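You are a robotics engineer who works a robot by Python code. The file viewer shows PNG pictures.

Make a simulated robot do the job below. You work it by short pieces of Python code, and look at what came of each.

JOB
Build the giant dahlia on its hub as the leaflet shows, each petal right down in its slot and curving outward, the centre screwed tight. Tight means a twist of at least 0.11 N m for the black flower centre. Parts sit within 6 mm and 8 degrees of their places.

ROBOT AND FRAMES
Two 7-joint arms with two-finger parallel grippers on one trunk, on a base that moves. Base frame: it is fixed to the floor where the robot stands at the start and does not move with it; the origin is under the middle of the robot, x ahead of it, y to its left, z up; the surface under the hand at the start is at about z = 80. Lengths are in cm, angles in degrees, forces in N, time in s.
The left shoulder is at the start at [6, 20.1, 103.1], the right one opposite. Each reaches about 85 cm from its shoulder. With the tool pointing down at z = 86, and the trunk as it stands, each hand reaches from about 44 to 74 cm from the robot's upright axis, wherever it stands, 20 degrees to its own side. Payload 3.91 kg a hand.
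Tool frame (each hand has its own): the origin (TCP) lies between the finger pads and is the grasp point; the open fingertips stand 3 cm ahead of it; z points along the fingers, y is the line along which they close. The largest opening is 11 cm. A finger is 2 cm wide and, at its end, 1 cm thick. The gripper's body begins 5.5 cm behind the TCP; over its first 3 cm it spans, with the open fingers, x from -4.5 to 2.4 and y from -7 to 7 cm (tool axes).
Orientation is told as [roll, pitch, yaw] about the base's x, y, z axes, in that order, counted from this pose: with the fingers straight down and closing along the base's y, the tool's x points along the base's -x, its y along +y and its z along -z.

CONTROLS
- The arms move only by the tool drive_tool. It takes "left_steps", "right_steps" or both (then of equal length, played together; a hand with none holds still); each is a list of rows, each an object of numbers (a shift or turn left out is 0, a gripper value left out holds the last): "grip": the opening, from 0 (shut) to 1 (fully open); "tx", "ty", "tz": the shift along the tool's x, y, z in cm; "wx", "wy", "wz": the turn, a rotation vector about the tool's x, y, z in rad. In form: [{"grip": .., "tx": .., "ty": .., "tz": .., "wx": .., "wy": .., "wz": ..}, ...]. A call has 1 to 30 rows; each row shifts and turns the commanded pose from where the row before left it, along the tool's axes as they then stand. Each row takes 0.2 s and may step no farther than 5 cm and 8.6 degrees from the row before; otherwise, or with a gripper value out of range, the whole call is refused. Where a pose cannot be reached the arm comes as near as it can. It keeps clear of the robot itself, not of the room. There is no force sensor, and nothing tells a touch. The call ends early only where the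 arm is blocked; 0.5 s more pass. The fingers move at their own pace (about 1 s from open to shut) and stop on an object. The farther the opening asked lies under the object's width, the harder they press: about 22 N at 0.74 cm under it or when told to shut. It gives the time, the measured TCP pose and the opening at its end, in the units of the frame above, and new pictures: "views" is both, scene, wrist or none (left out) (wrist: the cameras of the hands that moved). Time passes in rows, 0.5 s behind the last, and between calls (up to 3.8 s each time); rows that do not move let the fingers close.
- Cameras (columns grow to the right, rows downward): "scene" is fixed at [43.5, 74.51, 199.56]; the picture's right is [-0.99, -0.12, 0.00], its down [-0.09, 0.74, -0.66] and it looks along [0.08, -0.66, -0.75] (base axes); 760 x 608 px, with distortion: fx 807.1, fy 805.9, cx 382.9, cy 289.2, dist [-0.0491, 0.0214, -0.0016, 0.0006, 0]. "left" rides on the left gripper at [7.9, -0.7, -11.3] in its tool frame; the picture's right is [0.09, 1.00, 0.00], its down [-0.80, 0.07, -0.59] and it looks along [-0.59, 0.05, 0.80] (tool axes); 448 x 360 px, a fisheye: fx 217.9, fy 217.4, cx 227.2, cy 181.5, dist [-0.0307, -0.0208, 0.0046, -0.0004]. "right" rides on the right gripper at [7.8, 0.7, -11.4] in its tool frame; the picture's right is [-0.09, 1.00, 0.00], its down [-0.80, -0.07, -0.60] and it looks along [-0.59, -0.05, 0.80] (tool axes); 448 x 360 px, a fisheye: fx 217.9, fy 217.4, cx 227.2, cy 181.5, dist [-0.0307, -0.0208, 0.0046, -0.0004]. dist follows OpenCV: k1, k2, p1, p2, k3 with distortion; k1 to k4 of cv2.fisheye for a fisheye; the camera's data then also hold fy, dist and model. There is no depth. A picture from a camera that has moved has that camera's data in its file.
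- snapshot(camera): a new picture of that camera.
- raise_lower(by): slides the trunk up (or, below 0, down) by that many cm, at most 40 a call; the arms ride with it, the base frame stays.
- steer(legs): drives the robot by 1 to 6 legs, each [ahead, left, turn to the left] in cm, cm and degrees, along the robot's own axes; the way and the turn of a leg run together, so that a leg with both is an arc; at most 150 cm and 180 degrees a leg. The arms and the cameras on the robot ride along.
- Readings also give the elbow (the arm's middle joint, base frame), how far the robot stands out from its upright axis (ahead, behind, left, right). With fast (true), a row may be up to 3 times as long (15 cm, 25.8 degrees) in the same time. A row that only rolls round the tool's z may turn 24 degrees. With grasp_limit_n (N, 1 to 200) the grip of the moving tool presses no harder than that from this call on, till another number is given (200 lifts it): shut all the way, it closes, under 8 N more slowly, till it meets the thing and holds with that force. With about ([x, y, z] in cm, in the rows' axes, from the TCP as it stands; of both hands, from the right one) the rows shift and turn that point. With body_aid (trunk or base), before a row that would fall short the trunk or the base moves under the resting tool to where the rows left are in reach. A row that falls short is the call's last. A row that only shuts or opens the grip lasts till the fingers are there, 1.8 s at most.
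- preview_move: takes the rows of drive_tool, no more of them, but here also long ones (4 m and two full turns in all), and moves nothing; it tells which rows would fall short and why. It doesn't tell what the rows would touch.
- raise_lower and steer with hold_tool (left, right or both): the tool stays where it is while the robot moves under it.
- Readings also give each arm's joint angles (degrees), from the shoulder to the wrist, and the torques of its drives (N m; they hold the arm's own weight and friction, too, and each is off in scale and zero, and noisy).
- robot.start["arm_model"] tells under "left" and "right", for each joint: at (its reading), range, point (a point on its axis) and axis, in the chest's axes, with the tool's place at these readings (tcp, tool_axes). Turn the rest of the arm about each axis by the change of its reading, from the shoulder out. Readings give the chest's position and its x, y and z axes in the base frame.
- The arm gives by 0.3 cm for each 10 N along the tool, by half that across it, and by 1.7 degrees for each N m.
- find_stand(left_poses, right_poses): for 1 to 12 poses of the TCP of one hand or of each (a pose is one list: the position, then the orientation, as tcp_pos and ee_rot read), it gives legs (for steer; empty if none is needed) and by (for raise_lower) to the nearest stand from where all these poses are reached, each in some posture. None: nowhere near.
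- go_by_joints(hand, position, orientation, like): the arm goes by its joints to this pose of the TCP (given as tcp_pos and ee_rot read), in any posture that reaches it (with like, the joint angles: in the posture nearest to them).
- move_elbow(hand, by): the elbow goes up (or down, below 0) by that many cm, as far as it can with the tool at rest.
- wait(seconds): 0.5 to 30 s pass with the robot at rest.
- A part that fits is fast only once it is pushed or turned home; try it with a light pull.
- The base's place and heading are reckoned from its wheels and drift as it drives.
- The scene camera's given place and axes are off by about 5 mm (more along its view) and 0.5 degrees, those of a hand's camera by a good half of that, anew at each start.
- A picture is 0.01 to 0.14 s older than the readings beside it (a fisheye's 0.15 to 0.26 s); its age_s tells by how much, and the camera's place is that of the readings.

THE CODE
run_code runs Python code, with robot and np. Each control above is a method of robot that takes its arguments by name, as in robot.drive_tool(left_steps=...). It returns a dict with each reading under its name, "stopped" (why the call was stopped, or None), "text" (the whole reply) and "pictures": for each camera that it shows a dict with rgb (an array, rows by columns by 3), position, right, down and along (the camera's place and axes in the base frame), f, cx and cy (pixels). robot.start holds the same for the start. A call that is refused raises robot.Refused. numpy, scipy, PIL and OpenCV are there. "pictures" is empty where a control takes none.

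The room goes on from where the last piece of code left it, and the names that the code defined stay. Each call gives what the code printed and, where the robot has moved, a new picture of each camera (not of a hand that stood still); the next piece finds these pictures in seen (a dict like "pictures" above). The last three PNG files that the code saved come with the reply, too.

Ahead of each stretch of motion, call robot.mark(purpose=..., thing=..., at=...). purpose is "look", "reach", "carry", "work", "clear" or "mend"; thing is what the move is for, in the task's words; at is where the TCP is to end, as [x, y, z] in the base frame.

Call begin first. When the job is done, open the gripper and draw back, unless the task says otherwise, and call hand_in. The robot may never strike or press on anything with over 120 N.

Request:
begin()

```text
The code runs in /workdir/runs/start0.
time_s: 0.0
left_tcp_pos: [37.46, -4.54, 109.3]
left_ee_rot: [0.1, 0.1, -0.1]
left_opening: 11.02
left_joint angles: [-48.1, 29.3, -3.3, 85.0, -12.6, 80.4, 48.7]
left_joint torques: [-3.35, -8.85, 1.63, -6.95, 0.04, 0.03, -0.07]
left_elbow: [16.66, 18.93, 135.05]
right_tcp_pos: [31.39, -40.83, 112.95]
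right_ee_rot: [0.0, 0.0, 0.0]
right_opening: 11.01
right_joint angles: [21.9, -7.5, 2.2, 93.5, -18.6, 87.1, -19.9]
right_joint torques: [-1.01, -6.59, 2.49, -5.21, 0.04, 0.12, -0.03]
right_elbow: [1.89, -29.98, 134.99]
trunk travel left (down, up): [-47.5, 11.5]
robot x, y, heading: [0.27, 0.19, 0.2]
stands out: [42.8, 28.7, 29.8, 47.8]
chest position: [0.22, -0.1, 103.13]
chest axes: [[1.0, 0.0, -0.0011], [0.0, 1.0, 0.0009], [0.0011, -0.0009, 1.0]]
at 0 s; pictures: scene, right, left
```

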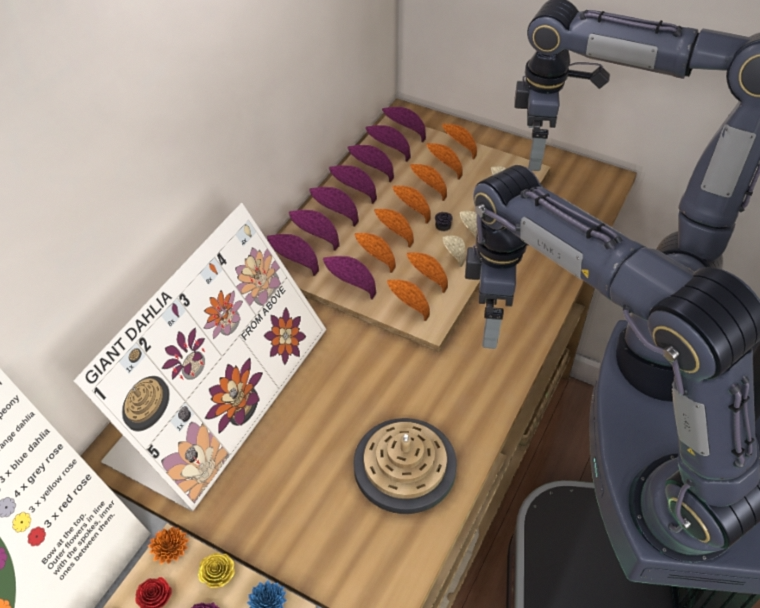

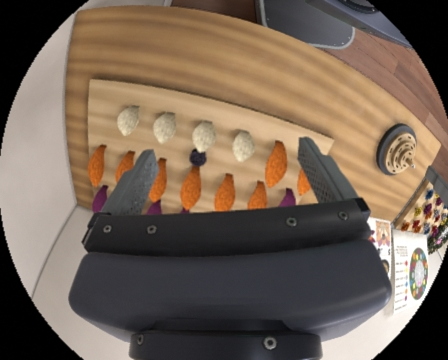

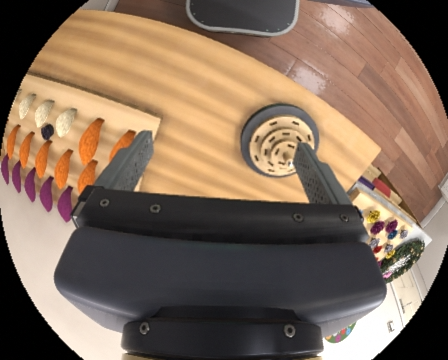

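```python
import cv2, json
from PIL import Image
st=robot.start
print(st.keys())
print(st['text'])
print(json.dumps(st['arm_model'],default=str)[:4000])
for k,p in st['pictures'].items():
    print(k,{a:(b if a!='rgb' else b.shape) for a,b in p.items()})
def crop(img,x0,y0,x1,y1,s,name):
    c=img[y0:y1,x0:x1]
    c=cv2.resize(c,None,fx=s,fy=s,interpolation=cv2.INTER_CUBIC)
    Image.fromarray(c).save(name)
S=st['pictures']['scene']['rgb']
crop(S,60,190,340,520,4,'a.png')
crop(S,250,80,570,360,4,'b.png')
crop(S,340,400,470,530,8,'c.png')
```

```text
dict_keys(['stopped', 'text', 'time_s', 'left_tcp_pos', 'left_ee_rot', 'left_opening', 'left_joint angles', 'left_joint torques', 'left_elbow', 'right_tcp_pos', 'right_ee_rot', 'right_opening', 'right_joint angles', 'right_joint torques', 'right_elbow', 'trunk travel left (down, up)', 'robot x, y, heading', 'stands out', 'chest position', 'chest axes', 'pictures', 'arm_model'])
time_s: 0.0
left_tcp_pos: [37.46, -4.54, 109.3]
left_ee_rot: [0.1, 0.1, -0.1]
left_opening: 11.02
left_joint angles: [-48.1, 29.3, -3.3, 85.0, -12.6, 80.4, 48.7]
left_joint torques: [-3.35, -8.85, 1.63, -6.95, 0.04, 0.03, -0.07]
left_elbow: [16.66, 18.93, 135.05]
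right_tcp_pos: [31.39, -40.83, 112.95]
right_ee_rot: [0.0, 0.0, 0.0]
right_opening: 11.01
right_joint angles: [21.9, -7.5, 2.2, 93.5, -18.6, 87.1, -19.9]
right_joint torques: [-1.01, -6.59, 2.49, -5.21, 0.04, 0.12, -0.03]
right_elbow: [1.89, -29.98, 134.99]
trunk travel left (down, up): [-47.5, 11.5]
robot x, y, heading: [0.27, 0.19, 0.2]
stands out: [42.8, 28.7, 29.8, 47.8]
chest position: [0.22, -0.1, 103.13]
chest axes: [[1.0, 0.0, -0.0011], [0.0, 1.0, 0.0009], [0.0011, -0.0009, 1.0]]
{"left": {"at": [-48.12, 29.32, -3.35, 84.96, -12.58, 80.42, 48.69], "range": [[-129.0, 129.0], [-84.0, 118.0], [-147.0, 147.0], [2.0, 152.0], [-164.0, 164.0], [-115.0, 115.0], [-172.0, 172.0]], "point": [[5.9, 14.71, -15.1], [5.88, 20.24, 0.01], [9.19, 19.81, 9.59], [16.9, 18.8, 31.93], [23.4, 11.4, 30.29], [37.21, -4.32, 26.79], [37.22, -4.32, 19.79]], "axis": [[-0.0011, 0.3438, 0.9391], [0.7448, 0.6269, -0.2287], [-0.3259, 0.0426, -0.9445], [0.7095, 0.6713, -0.2145], [-0.6511, 0.7409, 0.165], [0.7512, 0.6601, 0.0003], [-0.0012, 0.0009, 1.0]], "slides": [false, false, false, false, false, false, false], "tcp": [37.24, -4.34, 6.28], "tool_axes": [[-1.0, 0.0, -0.0012], [0.0, 1.0, -0.0009], [0.0012, -0.0009, -1.0]]}, "right": {"at": [21.92, -7.48, 2.2, 93.51, -18.55, 87.11, -19.89], "range": [[-129.0, 129.0], [-84.0, 118.0], [-147.0, 147.0], [2.0, 152.0], [-164.0, 164.0], [-115.0, 115.0], [-172.0, 172.0]], "point": [[5.9, -14.54, -15.08], [5.88, -20.04, 0.05], [4.65, -23.02, 9.66], [1.77, -29.96, 32.1], [11.14, -33.36, 31.61], [31.07, -40.57, 30.56], [31.08, -40.58, 23.56]], "axis": [[0.0011, 0.342, -0.9397], [0.373, 0.8718, 0.3177], [-0.1218, -0.2934, 0.9482], [0.3375, 0.8861, 0.3176], [0.9391, -0.34, -0.0491], [0.3404, 0.9403, -0.0002], [0.0011, -0.0007, -1.0]], "slides": [false, false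, false, false, false, false, false], "tcp": [31.09, -40.58, 10.06], "tool_axes": [[-1.0, 0.0002, -0.0011], [0.0002, 1.0, -0.0007], [0.0011, -0.0007, -1.0]]}}
scene {'position': array([ 43.5 ,  74.51, 199.56]), 'right': array([-0.9929, -0.1187,  0.    ]), 'down': array([-0.0888,  0.7426, -0.6639]), 'along': array([ 0.0788, -0.6592, -0.7479]), 'f': 807.1, 'cx': 382.9, 'cy': 289.2, 'fy': 805.9, 'dist': array([-0.0491,  0.0214, -0.0016,  0.0006,  0.    ]), 'model': 'radial', 'age_s': 0.098, 'rgb': (608, 760, 3)}
right {'position': array([ 23.57, -40.04, 124.33]), 'right': array([8.820e-02, 9.961e-01, 7.000e-04]), 'down': array([ 0.8019, -0.0714,  0.5931]), 'along': array([ 0.5908, -0.0516, -0.8051]), 'f': 217.9, 'cx': 227.2, 'cy': 181.5, 'fy': 217.4, 'dist': array([-0.0307, -0.0208,  0.0046, -0.0004]), 'model': 'fisheye', 'age_s': 0.23, 'rgb': (360, 448, 3)}
left {'position': array([ 29.57,  -5.06, 120.66]), 'right': array([-0.0879,  0.9961,  0.0017]), 'down': array([0.8015, 0.0697, 0.5939]), 'along': array([ 0.5915,  0.0536, -0.8045]), 'f': 217.9, 'cx': 227.2, 'cy': 181.5, 'fy': 217.4, 'dist': array([-0.0307, -0.0208,  0.0046, -0.0004]), 'model': 'fisheye', 'age_s': 0.226, 'rgb': (360, 448, 3)}
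at 0 s; pictures: a.png, b.png, c.png
```

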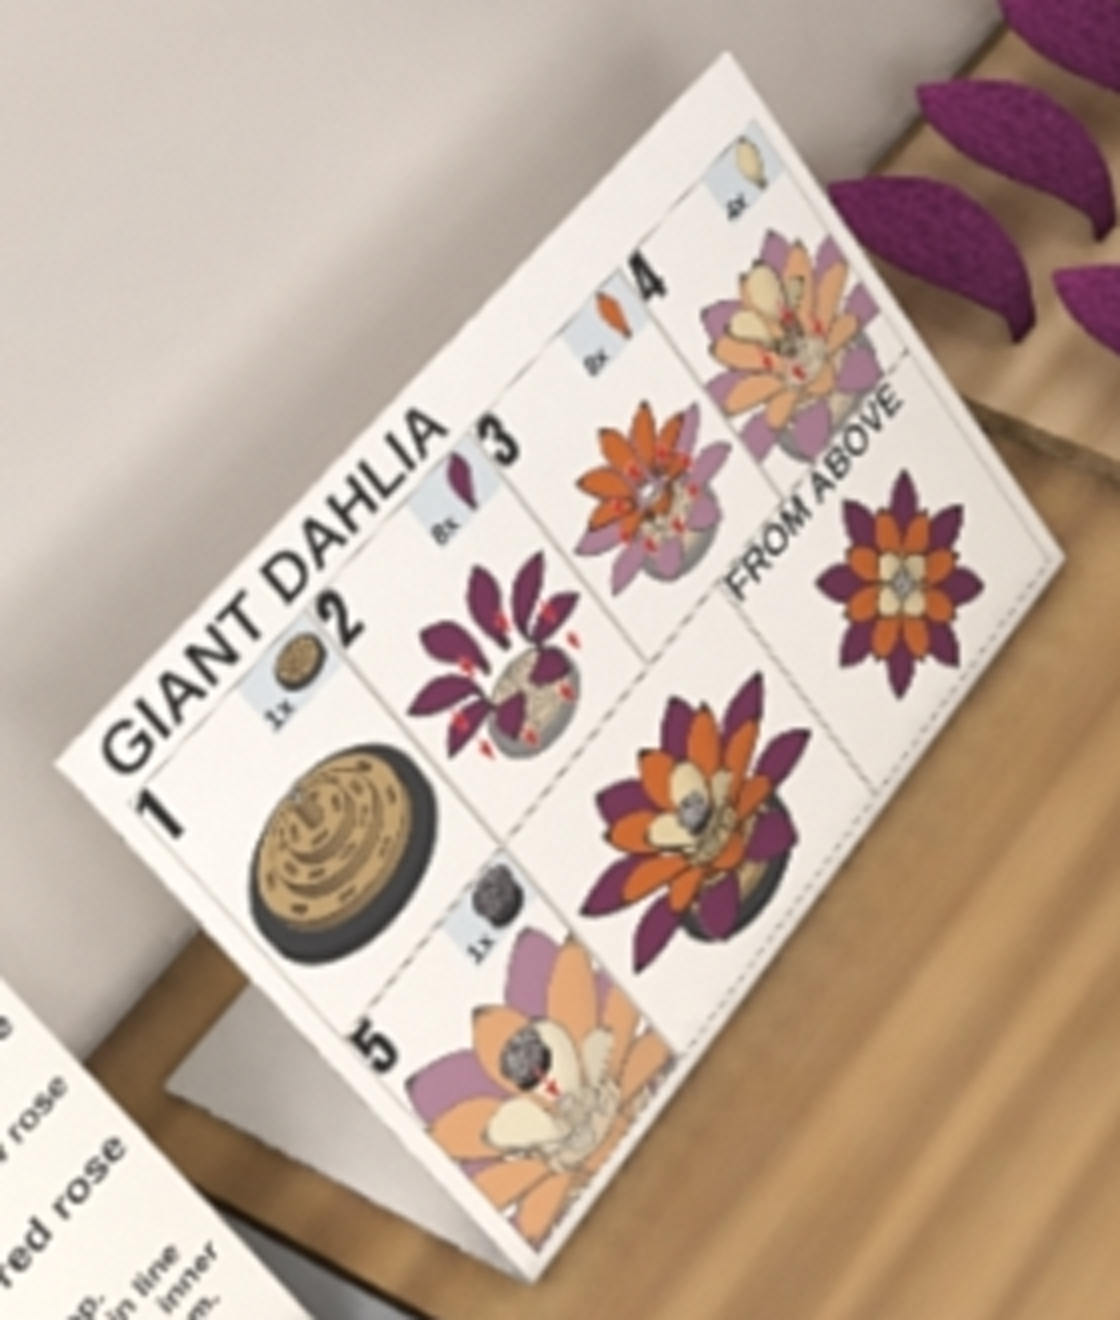

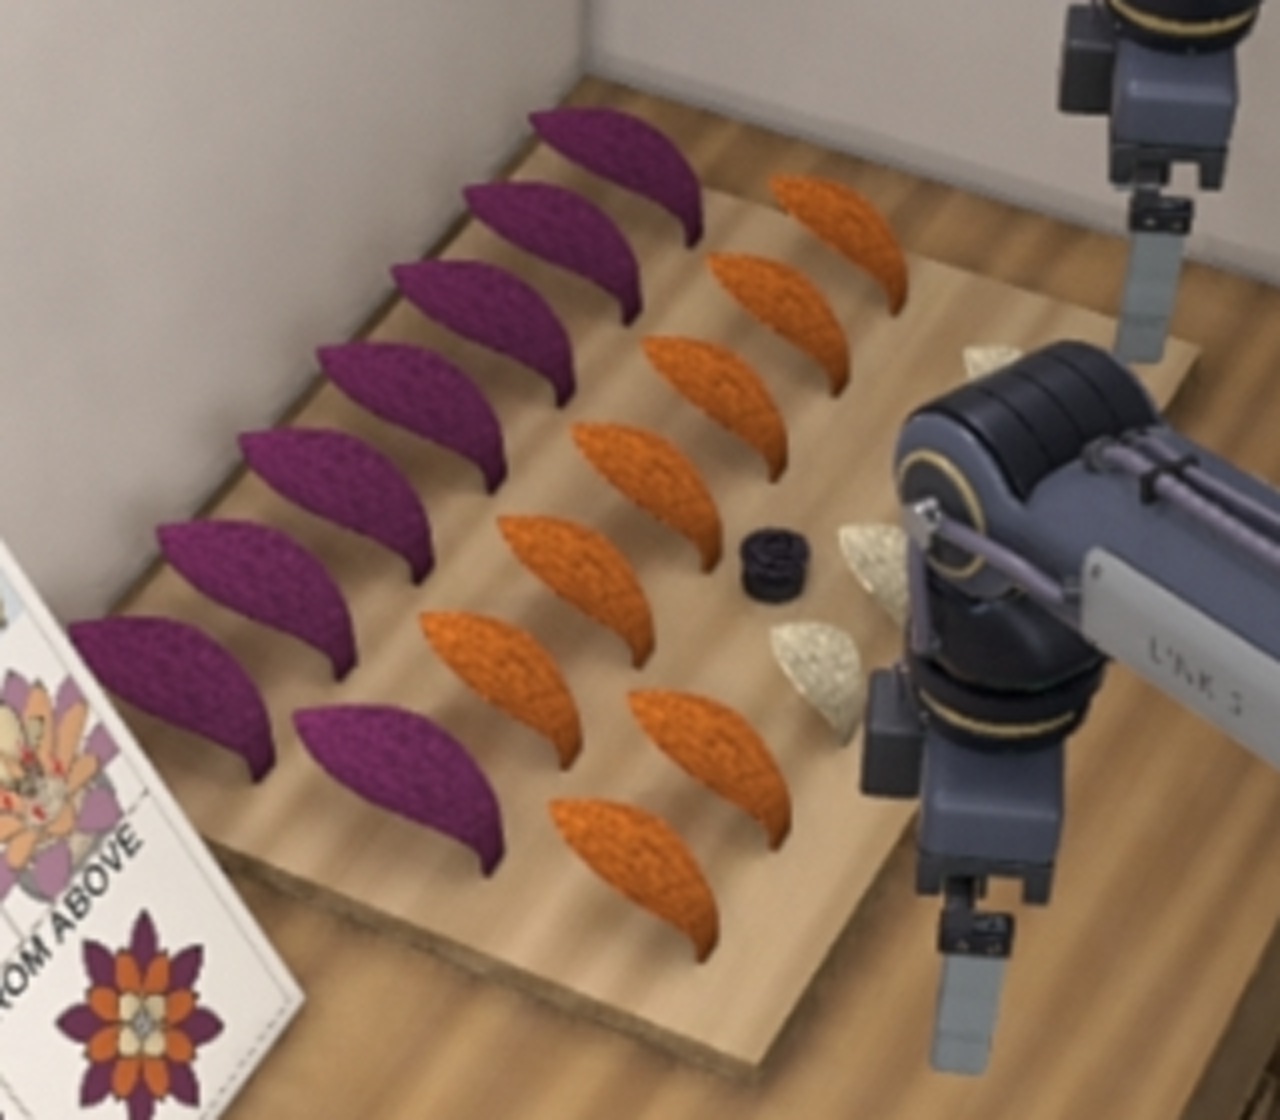

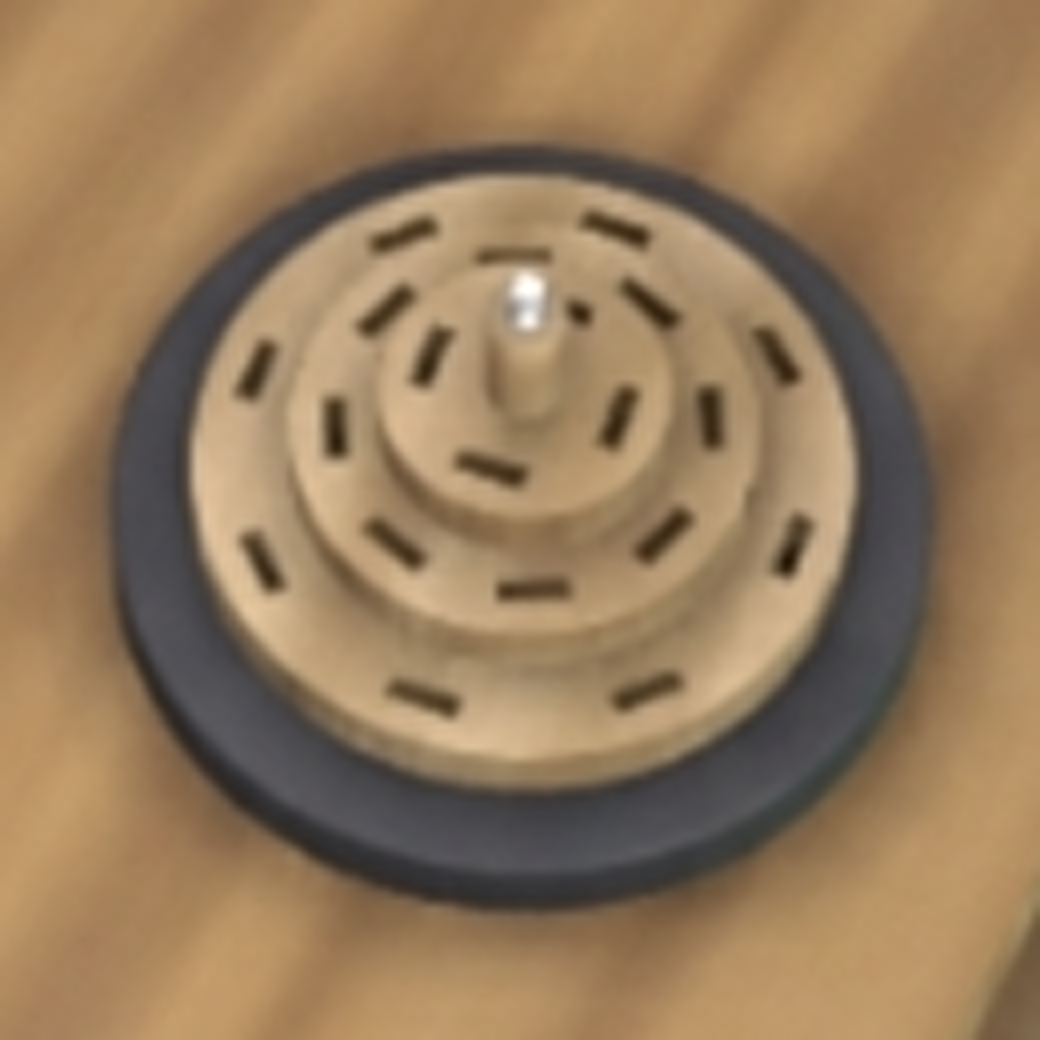

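```python
from scipy.spatial.transform import Rotation as Rot
from scipy.optimize import least_squares
import time
np.set_printoptions(precision=3,suppress=True,linewidth=160)
def Kof(p): return np.array([[p['f'],0,p['cx']],[0,p['fy'],p['cy']],[0,0,1.]])
def Rof(p):
    R=np.array([p['right'],p['down'],p['along']],float)
    u,s,vt=np.linalg.svd(R); return u@vt
def proj(p,X):
    X=np.atleast_2d(np.array(X,float)); Xc=(X-p['position'])@Rof(p).T
    if p['model']=='fisheye':
        r=np.hypot(Xc[:,0],Xc[:,1]); th=np.arctan2(r,Xc[:,2]); k=p['dist']
        td=th*(1+k[0]*th**2+k[1]*th**4+k[2]*th**6+k[3]*th**8); r=np.maximum(r,1e-9)
        return np.c_[p['f']*td*Xc[:,0]/r+p['cx'],p['fy']*td*Xc[:,1]/r+p['cy']]
    x=Xc[:,0]/Xc[:,2]; y=Xc[:,1]/Xc[:,2]; k1,k2,p1,p2,k3=p['dist']; r2=x*x+y*y
    g=1+k1*r2+k2*r2**2+k3*r2**3
    return np.c_[p['f']*(x*g+2*p1*x*y+p2*(r2+2*x*x))+p['cx'],p['fy']*(y*g+p1*(r2+2*y*y)+2*p2*x*y)+p['cy']]
def ray(p,uv):
    uv=np.atleast_2d(np.array(uv,float))
    if p['model']=='fisheye':
        x=(uv[:,0]-p['cx'])/p['f']; y=(uv[:,1]-p['cy'])/p['fy']; td=np.maximum(np.hypot(x,y),1e-9); th=td.copy(); k=p['dist']
        for i in range(30):
            f=th*(1+k[0]*th**2+k[1]*th**4+k[2]*th**6+k[3]*th**8)-td
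            th-=f/(1+3*k[0]*th**2+5*k[1]*th**4+7*k[2]*th**6+9*k[3]*th**8)
        d=np.c_[np.sin(th)*x/td,np.sin(th)*y/td,np.cos(th)]
    else:
        n=cv2.undistortPoints(uv.reshape(-1,1,2),Kof(p),np.array(p['dist'])).reshape(-1,2)
        d=np.c_[n,np.ones(len(n))]; d/=np.linalg.norm(d,axis=1)[:,None]
    return d@Rof(p)
def onz(p,uv,z):
    d=ray(p,uv); t=(z-p['position'][2])/d[:,2]; return p['position']+d*t[:,None]
def tri(obs):
    A=np.zeros((3,3)); b=np.zeros(3)
    for p,uv in obs:
        d=ray(p,uv)[0]; M=np.eye(3)-np.outer(d,d); A+=M; b+=M@p['position']
    X=np.linalg.solve(A,b)
    return X,[np.round(proj(p,X)[0]-uv,1) for p,uv in obs]
def snap(cam,n=1):
    ps=[robot.snapshot(camera=cam)['pictures'][cam] for i in range(n)]
    p=dict(ps[-1]); p['rgb']=np.clip(np.mean([q['rgb'].astype(float) for q in ps],0)+.5,0,255).astype(np.uint8)
    if n>1: print(cam,'frame diff',np.abs(ps[0]['rgb'].astype(float)-ps[-1]['rgb']).mean())
    return p
t=time.time()
P0={c:snap(c,6) for c in ['scene','left','right']}
print(time.time()-t)
crop(P0['left']['rgb'],225,90,335,200,9,'a.png')
crop(P0['right']['rgb'],70,70,350,230,5,'b.png')
crop(P0['left']['rgb'],0,60,180,230,6,'c.png')
print(onz(P0['scene'],[[405,465]],81))
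```

```text
scene frame diff 0.8020559210526316
left frame diff 4.886183449074074
right frame diff 7.272261491402117
15.450131177902222
[[47.764  8.153 81.   ]]
at 0 s; pictures: a.png, b.png, c.png
```

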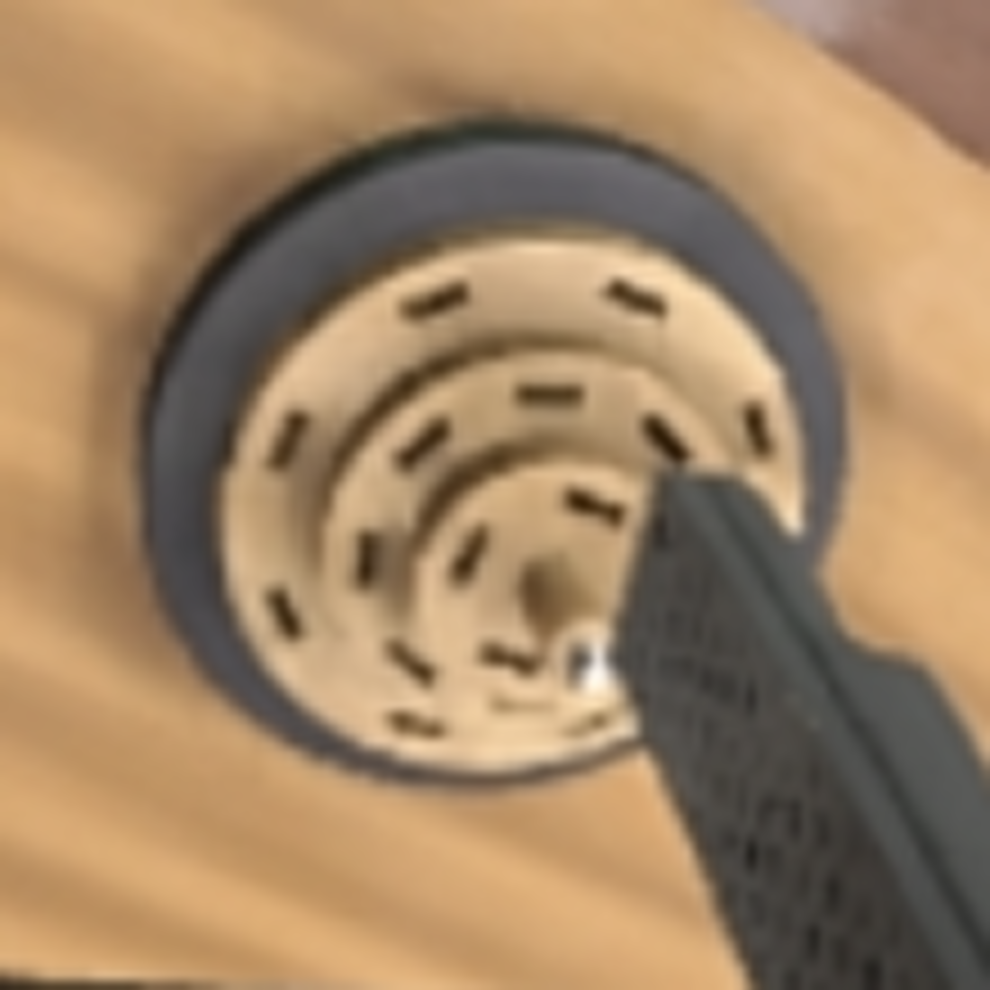

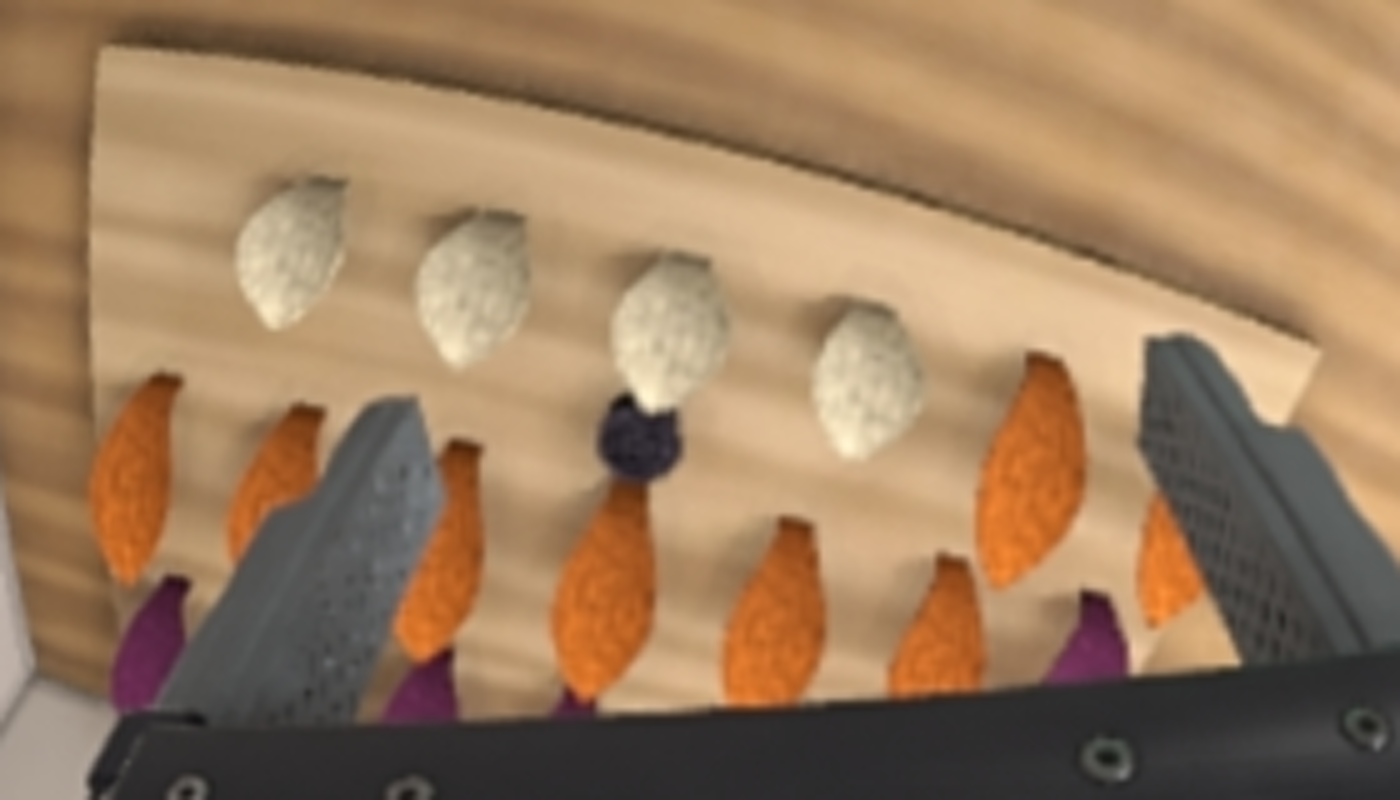

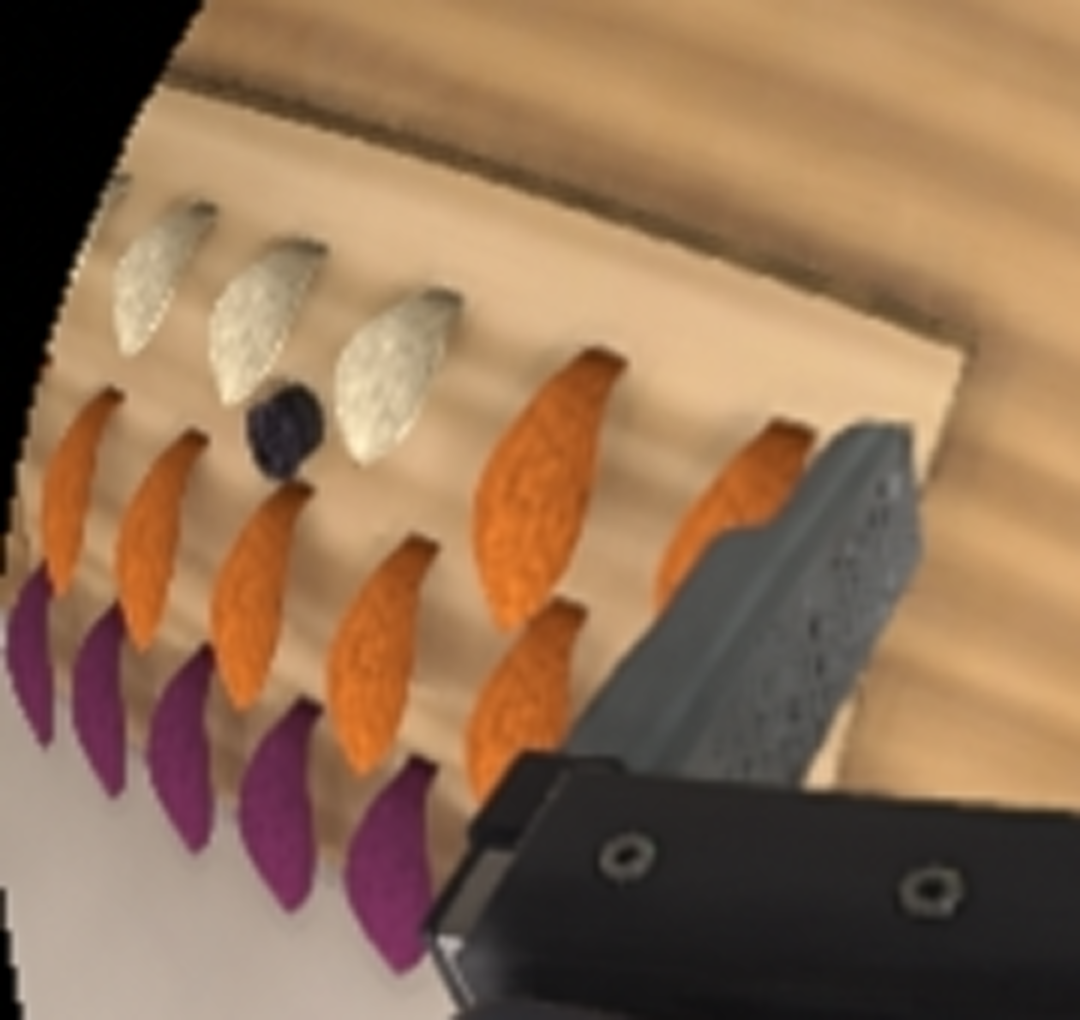

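```python
def un(pts,x0,y0,s): return (np.array(pts,float)+.5)/s-.5+[x0,y0]
sc,L0,R0=P0['scene'],P0['left'],P0['right']
S=lambda *a: un(a,250,80,4); Rr=lambda *a: un(a,70,70,5); Ll=lambda *a: un(a,0,60,6)
print('corner near',tri([(sc,S(757,1063)),(R0,Rr(1320,350)),(L0,Ll(966,352))]))
print('corner far',tri([(sc,S(1198,346)),(R0,Rr(102,46))]))
ob=[[(sc,S(897,312)),(R0,Rr(167,378)),(L0,None)],
[(sc,S(838,392)),(R0,Rr(308,409)),(L0,Ll(113,393))],
[(sc,S(776,477)),(R0,Rr(464,444)),(L0,Ll(196,436))],
[(sc,S(709,568)),(L0,Ll(298,487))],
[(sc,S(640,663)),(R0,Rr(795,522)),(L0,Ll(421,542))],
[(sc,S(568,765)),(R0,Rr(951,558)),(L0,Ll(566,605))],
[(sc,S(778,845)),(R0,Rr(1044,357)),(L0,Ll(605,356))],
[(sc,S(705,958)),(L0,Ll(793,427))]]
for o in ob: print('or foot',tri([a for a in o if a[1] is not None]))
ob=[[(sc,S(769,180)),(R0,Rr(128,585))],
[(sc,S(706,257)),(L0,Ll(60,598))],
[(sc,S(641,340)),(R0,Rr(420,662)),(L0,Ll(141,651))],
[(sc,S(571,427)),(R0,Rr(586,703)),(L0,Ll(243,712))],
[(sc,S(498,520)),(L0,Ll(362,776))],
[(sc,S(628,695)),(R0,Rr(1000,589)),(L0,Ll(511,632))],
[(sc,S(549,804)),(R0,Rr(1152,627))]]
for o in ob: print('or tip',tri(o))
print('pu foot',tri([(sc,S(693,245)),(R0,Rr(177,580))]))
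print('pu foot',tri([(sc,S(489,874)),(R0,Rr(1095,595))]))
print('pu foot',tri([(sc,S(420,580)),(L0,Ll(421,763))]))
print('pu foot',tri([(sc,S(494,489)),(L0,Ll(308,704))]))
for a,b in [((529,118),(45,745)),((464,192),(113,798)),((391,270),(196,853)),((317,352),(291,912)),((238,438),(401,973))]:
    print('pu tip',tri([(sc,S(*a)),(L0,Ll(*b))]))
print('cr tip',tri([(sc,S(771,630)),(R0,Rr(853,460)),(L0,Ll(362,465))]))
print('cr tip',tri([(sc,S(839,532)),(R0,Rr(653,415)),(L0,Ll(230,405))]))
print('cr foot',tri([(sc,S(846,742)),(R0,Rr(868,303)),(L0,Ll(442,295))]))
print('centre',tri([(sc,S(775,562)),(R0,Rr(640,438)),(L0,Ll(285,431))]))
```

```text
corner near (array([ 44.325, -16.806,  81.799]), [array([-1.5, -0.3]), array([ 0.7, -2. ]), array([-0.9,  1. ])])
corner far (array([ 23.6  , -69.185,  83.28 ]), [array([-1.6, -0.8]), array([ 0.4, -1.8])])
or foot (array([ 40.301, -71.032,  82.764]), [array([-0.9, -1.5]), array([ 0.8, -1.4])])
or foot (array([ 43.182, -64.081,  82.256]), [array([-0.7, -0.9]), array([ 0.5, -2. ]), array([-0.2,  0.8])])
or foot (array([ 46.104, -56.814,  82.147]), [array([-0.6, -1.1]), array([ 0.5, -1.9]), array([-0. ,  0.8])])
or foot (array([ 48.95 , -49.497,  81.832]), [array([ 0.2, -0.7]), array([ 0.4, -0.1])])
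or foot (array([ 52.005, -42.132,  81.924]), [array([-0.4, -1.3]), array([ 0.3, -1.9]), array([0.4, 1. ])])
or foot (array([ 54.904, -34.783,  81.762]), [array([-0.5, -1.5]), array([ 0.2, -1.7]), array([0.6, 0.9])])
or foot (array([ 44.238, -30.534,  81.833]), [array([-1. , -1.2]), array([ 0.4, -2. ]), array([0.3, 0.8])])
or foot (array([ 47.028, -23.243,  81.332]), [array([-0.3, -0.5]), array([ 0.4, -0.4])])
or tip (array([ 47.939, -73.523,  89.194]), [array([-0.2, -0.7]), array([ 0.4, -0.5])])
or tip (array([ 50.975, -67.244,  88.033]), [array([-0.5,  0.6]), array([-0.4, -0.1])])
or tip (array([ 53.889, -59.597,  88.342]), [array([-0.7, -0.1]), array([ 0.4, -1.6]), array([-0.6,  0.8])])
or tip (array([ 56.858, -52.171,  88.322]), [array([-0.9, -0. ]), array([ 0.6, -1.8]), array([-0.8,  0.9])])
or tip (array([ 59.58 , -44.818,  88.044]), [array([-0.1,  0.6]), array([-0.4,  0.1])])
or tip (array([ 52.03 , -33.344,  88.116]), [array([-1.2,  0.2]), array([ 0.7, -1.8]), array([-1.2,  0.9])])
or tip (array([ 55.011, -26.195,  88.137]), [array([-1.2, -1.2]), array([ 0.6, -1.3])])
pu foot (array([ 52.224, -75.751,  82.728]), [array([-0.4, -1.4]), array([ 0.7, -1. ])])
pu foot (array([ 58.071, -27.151,  81.707]), [array([-1.4, -1.4]), array([ 0.6, -1.4])])
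pu foot (array([ 64.018, -47.114,  81.551]), [array([ 0.1, -0.8]), array([ 0.5, -0.2])])
pu foot (array([ 61.008, -54.396,  81.693]), [array([ 0.1, -0.5]), array([ 0.3, -0.1])])
pu tip (array([ 62.395, -80.864,  86.59 ]), [array([-0.3,  0.4]), array([-0.2, -0. ])])
pu tip (array([ 65.153, -72.924,  86.937]), [array([-0.3,  0.5]), array([-0.3, -0. ])])
pu tip (array([ 68.26 , -65.636,  86.747]), [array([-0.3,  0.7]), array([-0.4,  0.1])])
pu tip (array([ 71.147, -58.095,  86.822]), [array([-0.3,  0.8]), array([-0.4,  0.1])])
pu tip (array([ 74.106, -50.665,  86.814]), [array([-0.2,  1. ]), array([-0.5,  0.2])])
cr tip (array([ 45.527, -39.284,  87.529]), [array([-1.1, -0.2]), array([ 0.6, -1.8]), array([-0.7,  0.7])])
cr tip (array([ 42.653, -46.768,  87.561]), [array([-1.3, -0.4]), array([ 0.7, -2.5]), array([-0.7,  0.9])])
cr foot (array([ 41.31 , -38.125,  81.649]), [array([-0.9, -1.6]), array([ 0.3, -1.9]), array([0.6, 0.5])])
centre (array([ 45.783, -48.239,  83.579]), [array([-1.3,  0.1]), array([ 0.6, -2.4]), array([-1. ,  1.2])])
at 0 s; pictures: none, as the robot has not moved
```

```python
def refine(img,uv,r=4.0,s=6):
    g=img[...,0].astype(np.float32)
    out=[]
    for u,v in uv:
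        for it in range(3):
            x0,y0=int(round(u))-9,int(round(v))-9
            c=cv2.resize(g[y0:y0+19,x0:x0+19],None,fx=s,fy=s,interpolation=cv2.INTER_CUBIC)
            yy,xx=np.mgrid[:c.shape[0],:c.shape[1]]; X=(xx+.5)/s-.5+x0; Y=(yy+.5)/s-.5+y0
            m=np.hypot(X-u,Y-v)<r
            bg=np.percentile(c[m],75); mn=c[m].min()
            w=np.clip(bg-0.35*(bg-mn)-c,0,None)*m
            u,v=(w*X).sum()/w.sum(),(w*Y).sum()/w.sum()
        out.append((u,v))
    return np.array(out)
# scene slots
so=un([(403,233),(615,229),(777,356),(793,547),(648,692),(423,696),(263,562),(257,369)],340,400,8)
sm=un([(386,309),(650,304),(711,417),(664,535),(533,589),(395,543),(335,428)],340,400,8)
si=un([(432,356),(619,417),(490,469)],340,400,8)
lo=un([(435,300),(636,299),(758,428),(289,440),(283,614),(416,722)],225,90,9)
lm=un([(549,395),(424,444),(368,560),(411,662),(665,438)],225,90,9)
li=un([(594,505),(468,556),(508,657)],225,90,9)
so,sm,si=[refine(sc['rgb'],a,6) for a in (so,sm,si)]
lo,lm,li=[refine(L0['rgb'],a,5) for a in (lo,lm,li)]
for nm,p,a,z in [('so',sc,so,82.5),('lo',L0,lo,82.5),('sm',sc,sm,83.7),('lm',L0,lm,83.7),('si',sc,si,85),('li',L0,li,85)]:
    X=onz(p,a,z); print(nm); 
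    f=least_squares(lambda q:np.hypot(X[:,0]-q[0],X[:,1]-q[1])-q[2],[47,9,4]); c=f.x
    print(c,f.fun,np.degrees(np.arctan2(X[:,1]-c[1],X[:,0]-c[0])))
```

```text
so
[47.996  6.993  6.082] [ 0.353  0.157 -0.35  -0.022  0.154  0.163 -0.08  -0.376] [ -58.555 -105.773 -154.056  161.292  119.285   78.352   35.935   -9.114]
lo
[48.742  8.25   6.177] [ 0.267  0.118 -0.231 -0.18  -0.227  0.253] [-148.966  171.165  127.592 -107.565  -66.202  -17.401]
sm
[47.893  7.303  3.796] [-0.    -0.008 -0.007  0.005  0.039 -0.07   0.04 ] [ -35.601 -128.137 -171.813  142.771   98.494   53.485    9.718]
lm
[48.537  8.115  3.744] [ 0.232 -0.199  0.028  0.038 -0.098] [-169.316 -127.19   -84.687  -40.454  139.921]
si
[47.919  7.27   2.008] [0. 0. 0.] [-12.819 165.274  78.352]
li
[48.204  7.856  1.886] [ 0. -0.  0.] [161.738 -98.804  -7.78 ]
at 0 s; pictures: none, as the robot has not moved
```

```python
def darkmap(img,k=7):
    g=img[...,0].astype(np.float32)
    cl=cv2.morphologyEx(g,cv2.MORPH_CLOSE,np.ones((k,k),np.uint8))
    return (cl-g)/np.maximum(cl,20)
def refine(img,uv,r=5.0,s=6,k=7):
    g=darkmap(img,k); out=[]
    for u,v in uv:
        R=int(r)+4
        x0,y0=int(round(u))-R,int(round(v))-R
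        c=cv2.resize(g[y0:y0+2*R+1,x0:x0+2*R+1],None,fx=s,fy=s,interpolation=cv2.INTER_CUBIC)
        yy,xx=np.mgrid[:c.shape[0],:c.shape[1]]; X=(xx+.5)/s-.5+x0; Y=(yy+.5)/s-.5+y0
        d=np.hypot(X-u,Y-v); pk=c[d<2.5].max()
        n,lab=cv2.connectedComponents((c>0.55*pk).astype(np.uint8))
        i=np.argmax(np.where(d<2.5,c,-1)); m=lab==lab.flat[i]
        w=m*np.clip(c-0.45*pk,0,0.3*pk)
        out.append(((w*X).sum()/w.sum(),(w*Y).sum()/w.sum()))
    return np.array(out)
so=un([(403,233),(615,229),(777,356),(793,547),(648,692),(423,696),(263,562),(257,369)],340,400,8)
sm=un([(386,309),(650,304),(711,417),(664,535),(533,589),(395,543),(335,428)],340,400,8)
si=un([(432,356),(619,417),(490,469)],340,400,8)
lo=un([(435,300),(636,299),(758,428),(289,440),(283,614),(416,722)],225,90,9)
lm=un([(549,395),(424,444),(368,560),(411,662)],225,90,9)
li=un([(594,505),(468,556),(508,657)],225,90,9)
so,sm,si=[refine(sc['rgb'],a,6) for a in (so,sm,si)]
lo,lm,li=[refine(L0['rgb'],a,5) for a in (lo,lm,li)]
for nm,p,a,z in [('so',sc,so,82.5),('lo',L0,lo,82.5),('sm',sc,sm,83.7),('lm',L0,lm,83.7),('si',sc,si,85),('li',L0,li,85)]:
    X=onz(p,a,z); print(nm); 
    f=least_squares(lambda q:np.hypot(X[:,0]-q[0],X[:,1]-q[1])-q[2],[47,9,4]); c=f.x
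    print(c,f.fun,np.degrees(np.arctan2(X[:,1]-c[1],X[:,0]-c[0])))
# table edges etc
print('table',onz(sc,[[396,100],[636,172],[430,605],[85,455],[325,607]],80))
print('leaflet',onz(sc,[[193,510],[326,329],[101,461]],80))
print('tray',onz(sc,S([757,1063],[1198,346],[200,835],[706,190])[0] if False else un([[757,1063],[1198,346],[200,835],[706,190]],250,80,4),81.5))
```

```text
so
[47.891  7.464  5.828] [-0.006  0.01  -0.01   0.014 -0.012 -0.002  0.013 -0.007] [ -58.788 -104.318 -149.437  165.047  120.614   76.743   31.383  -13.404]
lo
[48.198  7.881  5.812] [-0.013  0.026 -0.012 -0.017  0.024 -0.008] [-149.319  166.81   121.368 -103.748  -59.925  -14.535]
sm
[47.915  7.34   3.818] [-0.012  0.013 -0.002 -0.012  0.003  0.007  0.003] [ -36.202 -127.783 -171.296  143.823   98.036   54.096    9.337]
lm
[48.347  8.006  3.857] [-0.006  0.014 -0.014  0.006] [-170.416 -126.456  -81.896  -37.324]
si
[47.921  7.277  2.011] [0. 0. 0.] [-12.953 165.752  77.096]
li
[48.369  7.98   2.016] [ 0. -0.  0.] [ 166.658 -102.744  -14.414]
table [[ 60.383 -94.332  80.   ]
 [  2.904 -73.325  80.   ]
 [ 41.766  30.435  80.   ]
 [101.584  12.364  80.   ]
 [ 57.134  32.583  80.   ]]
leaflet [[ 80.694  19.826  80.   ]
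 [ 65.624 -19.538  80.   ]
 [ 98.485  13.121  80.   ]]
tray [[ 44.051 -17.005  81.5  ]
 [ 22.937 -71.129  81.5  ]
 [ 72.164 -27.824  81.5  ]
 [ 51.851 -82.15   81.5  ]]
at 0 s; pictures: none, as the robot has not moved
```

```python
crop(sc['rgb'],420,270,760,608,3.5,'a.png')
Image.fromarray(cv2.resize(L0['rgb'],None,fx=3,fy=3,interpolation=cv2.INTER_CUBIC)).save('b.png')
Image.fromarray(cv2.resize(R0['rgb'],None,fx=3,fy=3,interpolation=cv2.INTER_CUBIC)).save('c.png')
for z in (15,25,35):
    print(z,onz(sc,[[517,530],[516,600],[535,490],[580,481]],z),onz(L0,[[188,10],[200,27],[240,32],[280,33],[297,15]],z))
```

```text
15 [[ 21.324 -14.224  15.   ]
 [ 21.323   3.052  15.   ]
 [ 16.955 -25.527  15.   ]
 [  5.58  -29.357  15.   ]] [[ 11.378 -24.498  15.   ]
 [ 20.68  -18.145  15.   ]
 [ 22.041   0.324  15.   ]
 [ 19.37   18.887  15.   ]
 [  7.321  26.084  15.   ]]
25 [[ 22.525  -9.416  25.   ]
 [ 22.525   6.924  25.   ]
 [ 18.393 -20.107  25.   ]
 [  7.635 -23.729  25.   ]] [[ 13.1   -22.658  25.   ]
 [ 21.521 -16.907  25.   ]
 [ 22.753  -0.185  25.   ]
 [ 20.335  16.62   25.   ]
 [  9.426  23.136  25.   ]]
35 [[ 23.727  -4.608  35.   ]
 [ 23.726  10.795  35.   ]
 [ 19.832 -14.686  35.   ]
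 [  9.689 -18.101  35.   ]] [[ 14.822 -20.819  35.   ]
 [ 22.363 -15.668  35.   ]
 [ 23.466  -0.695  35.   ]
 [ 21.301  14.354  35.   ]
 [ 11.532  20.189  35.   ]]
at 0 s; pictures: a.png, b.png, c.png
```

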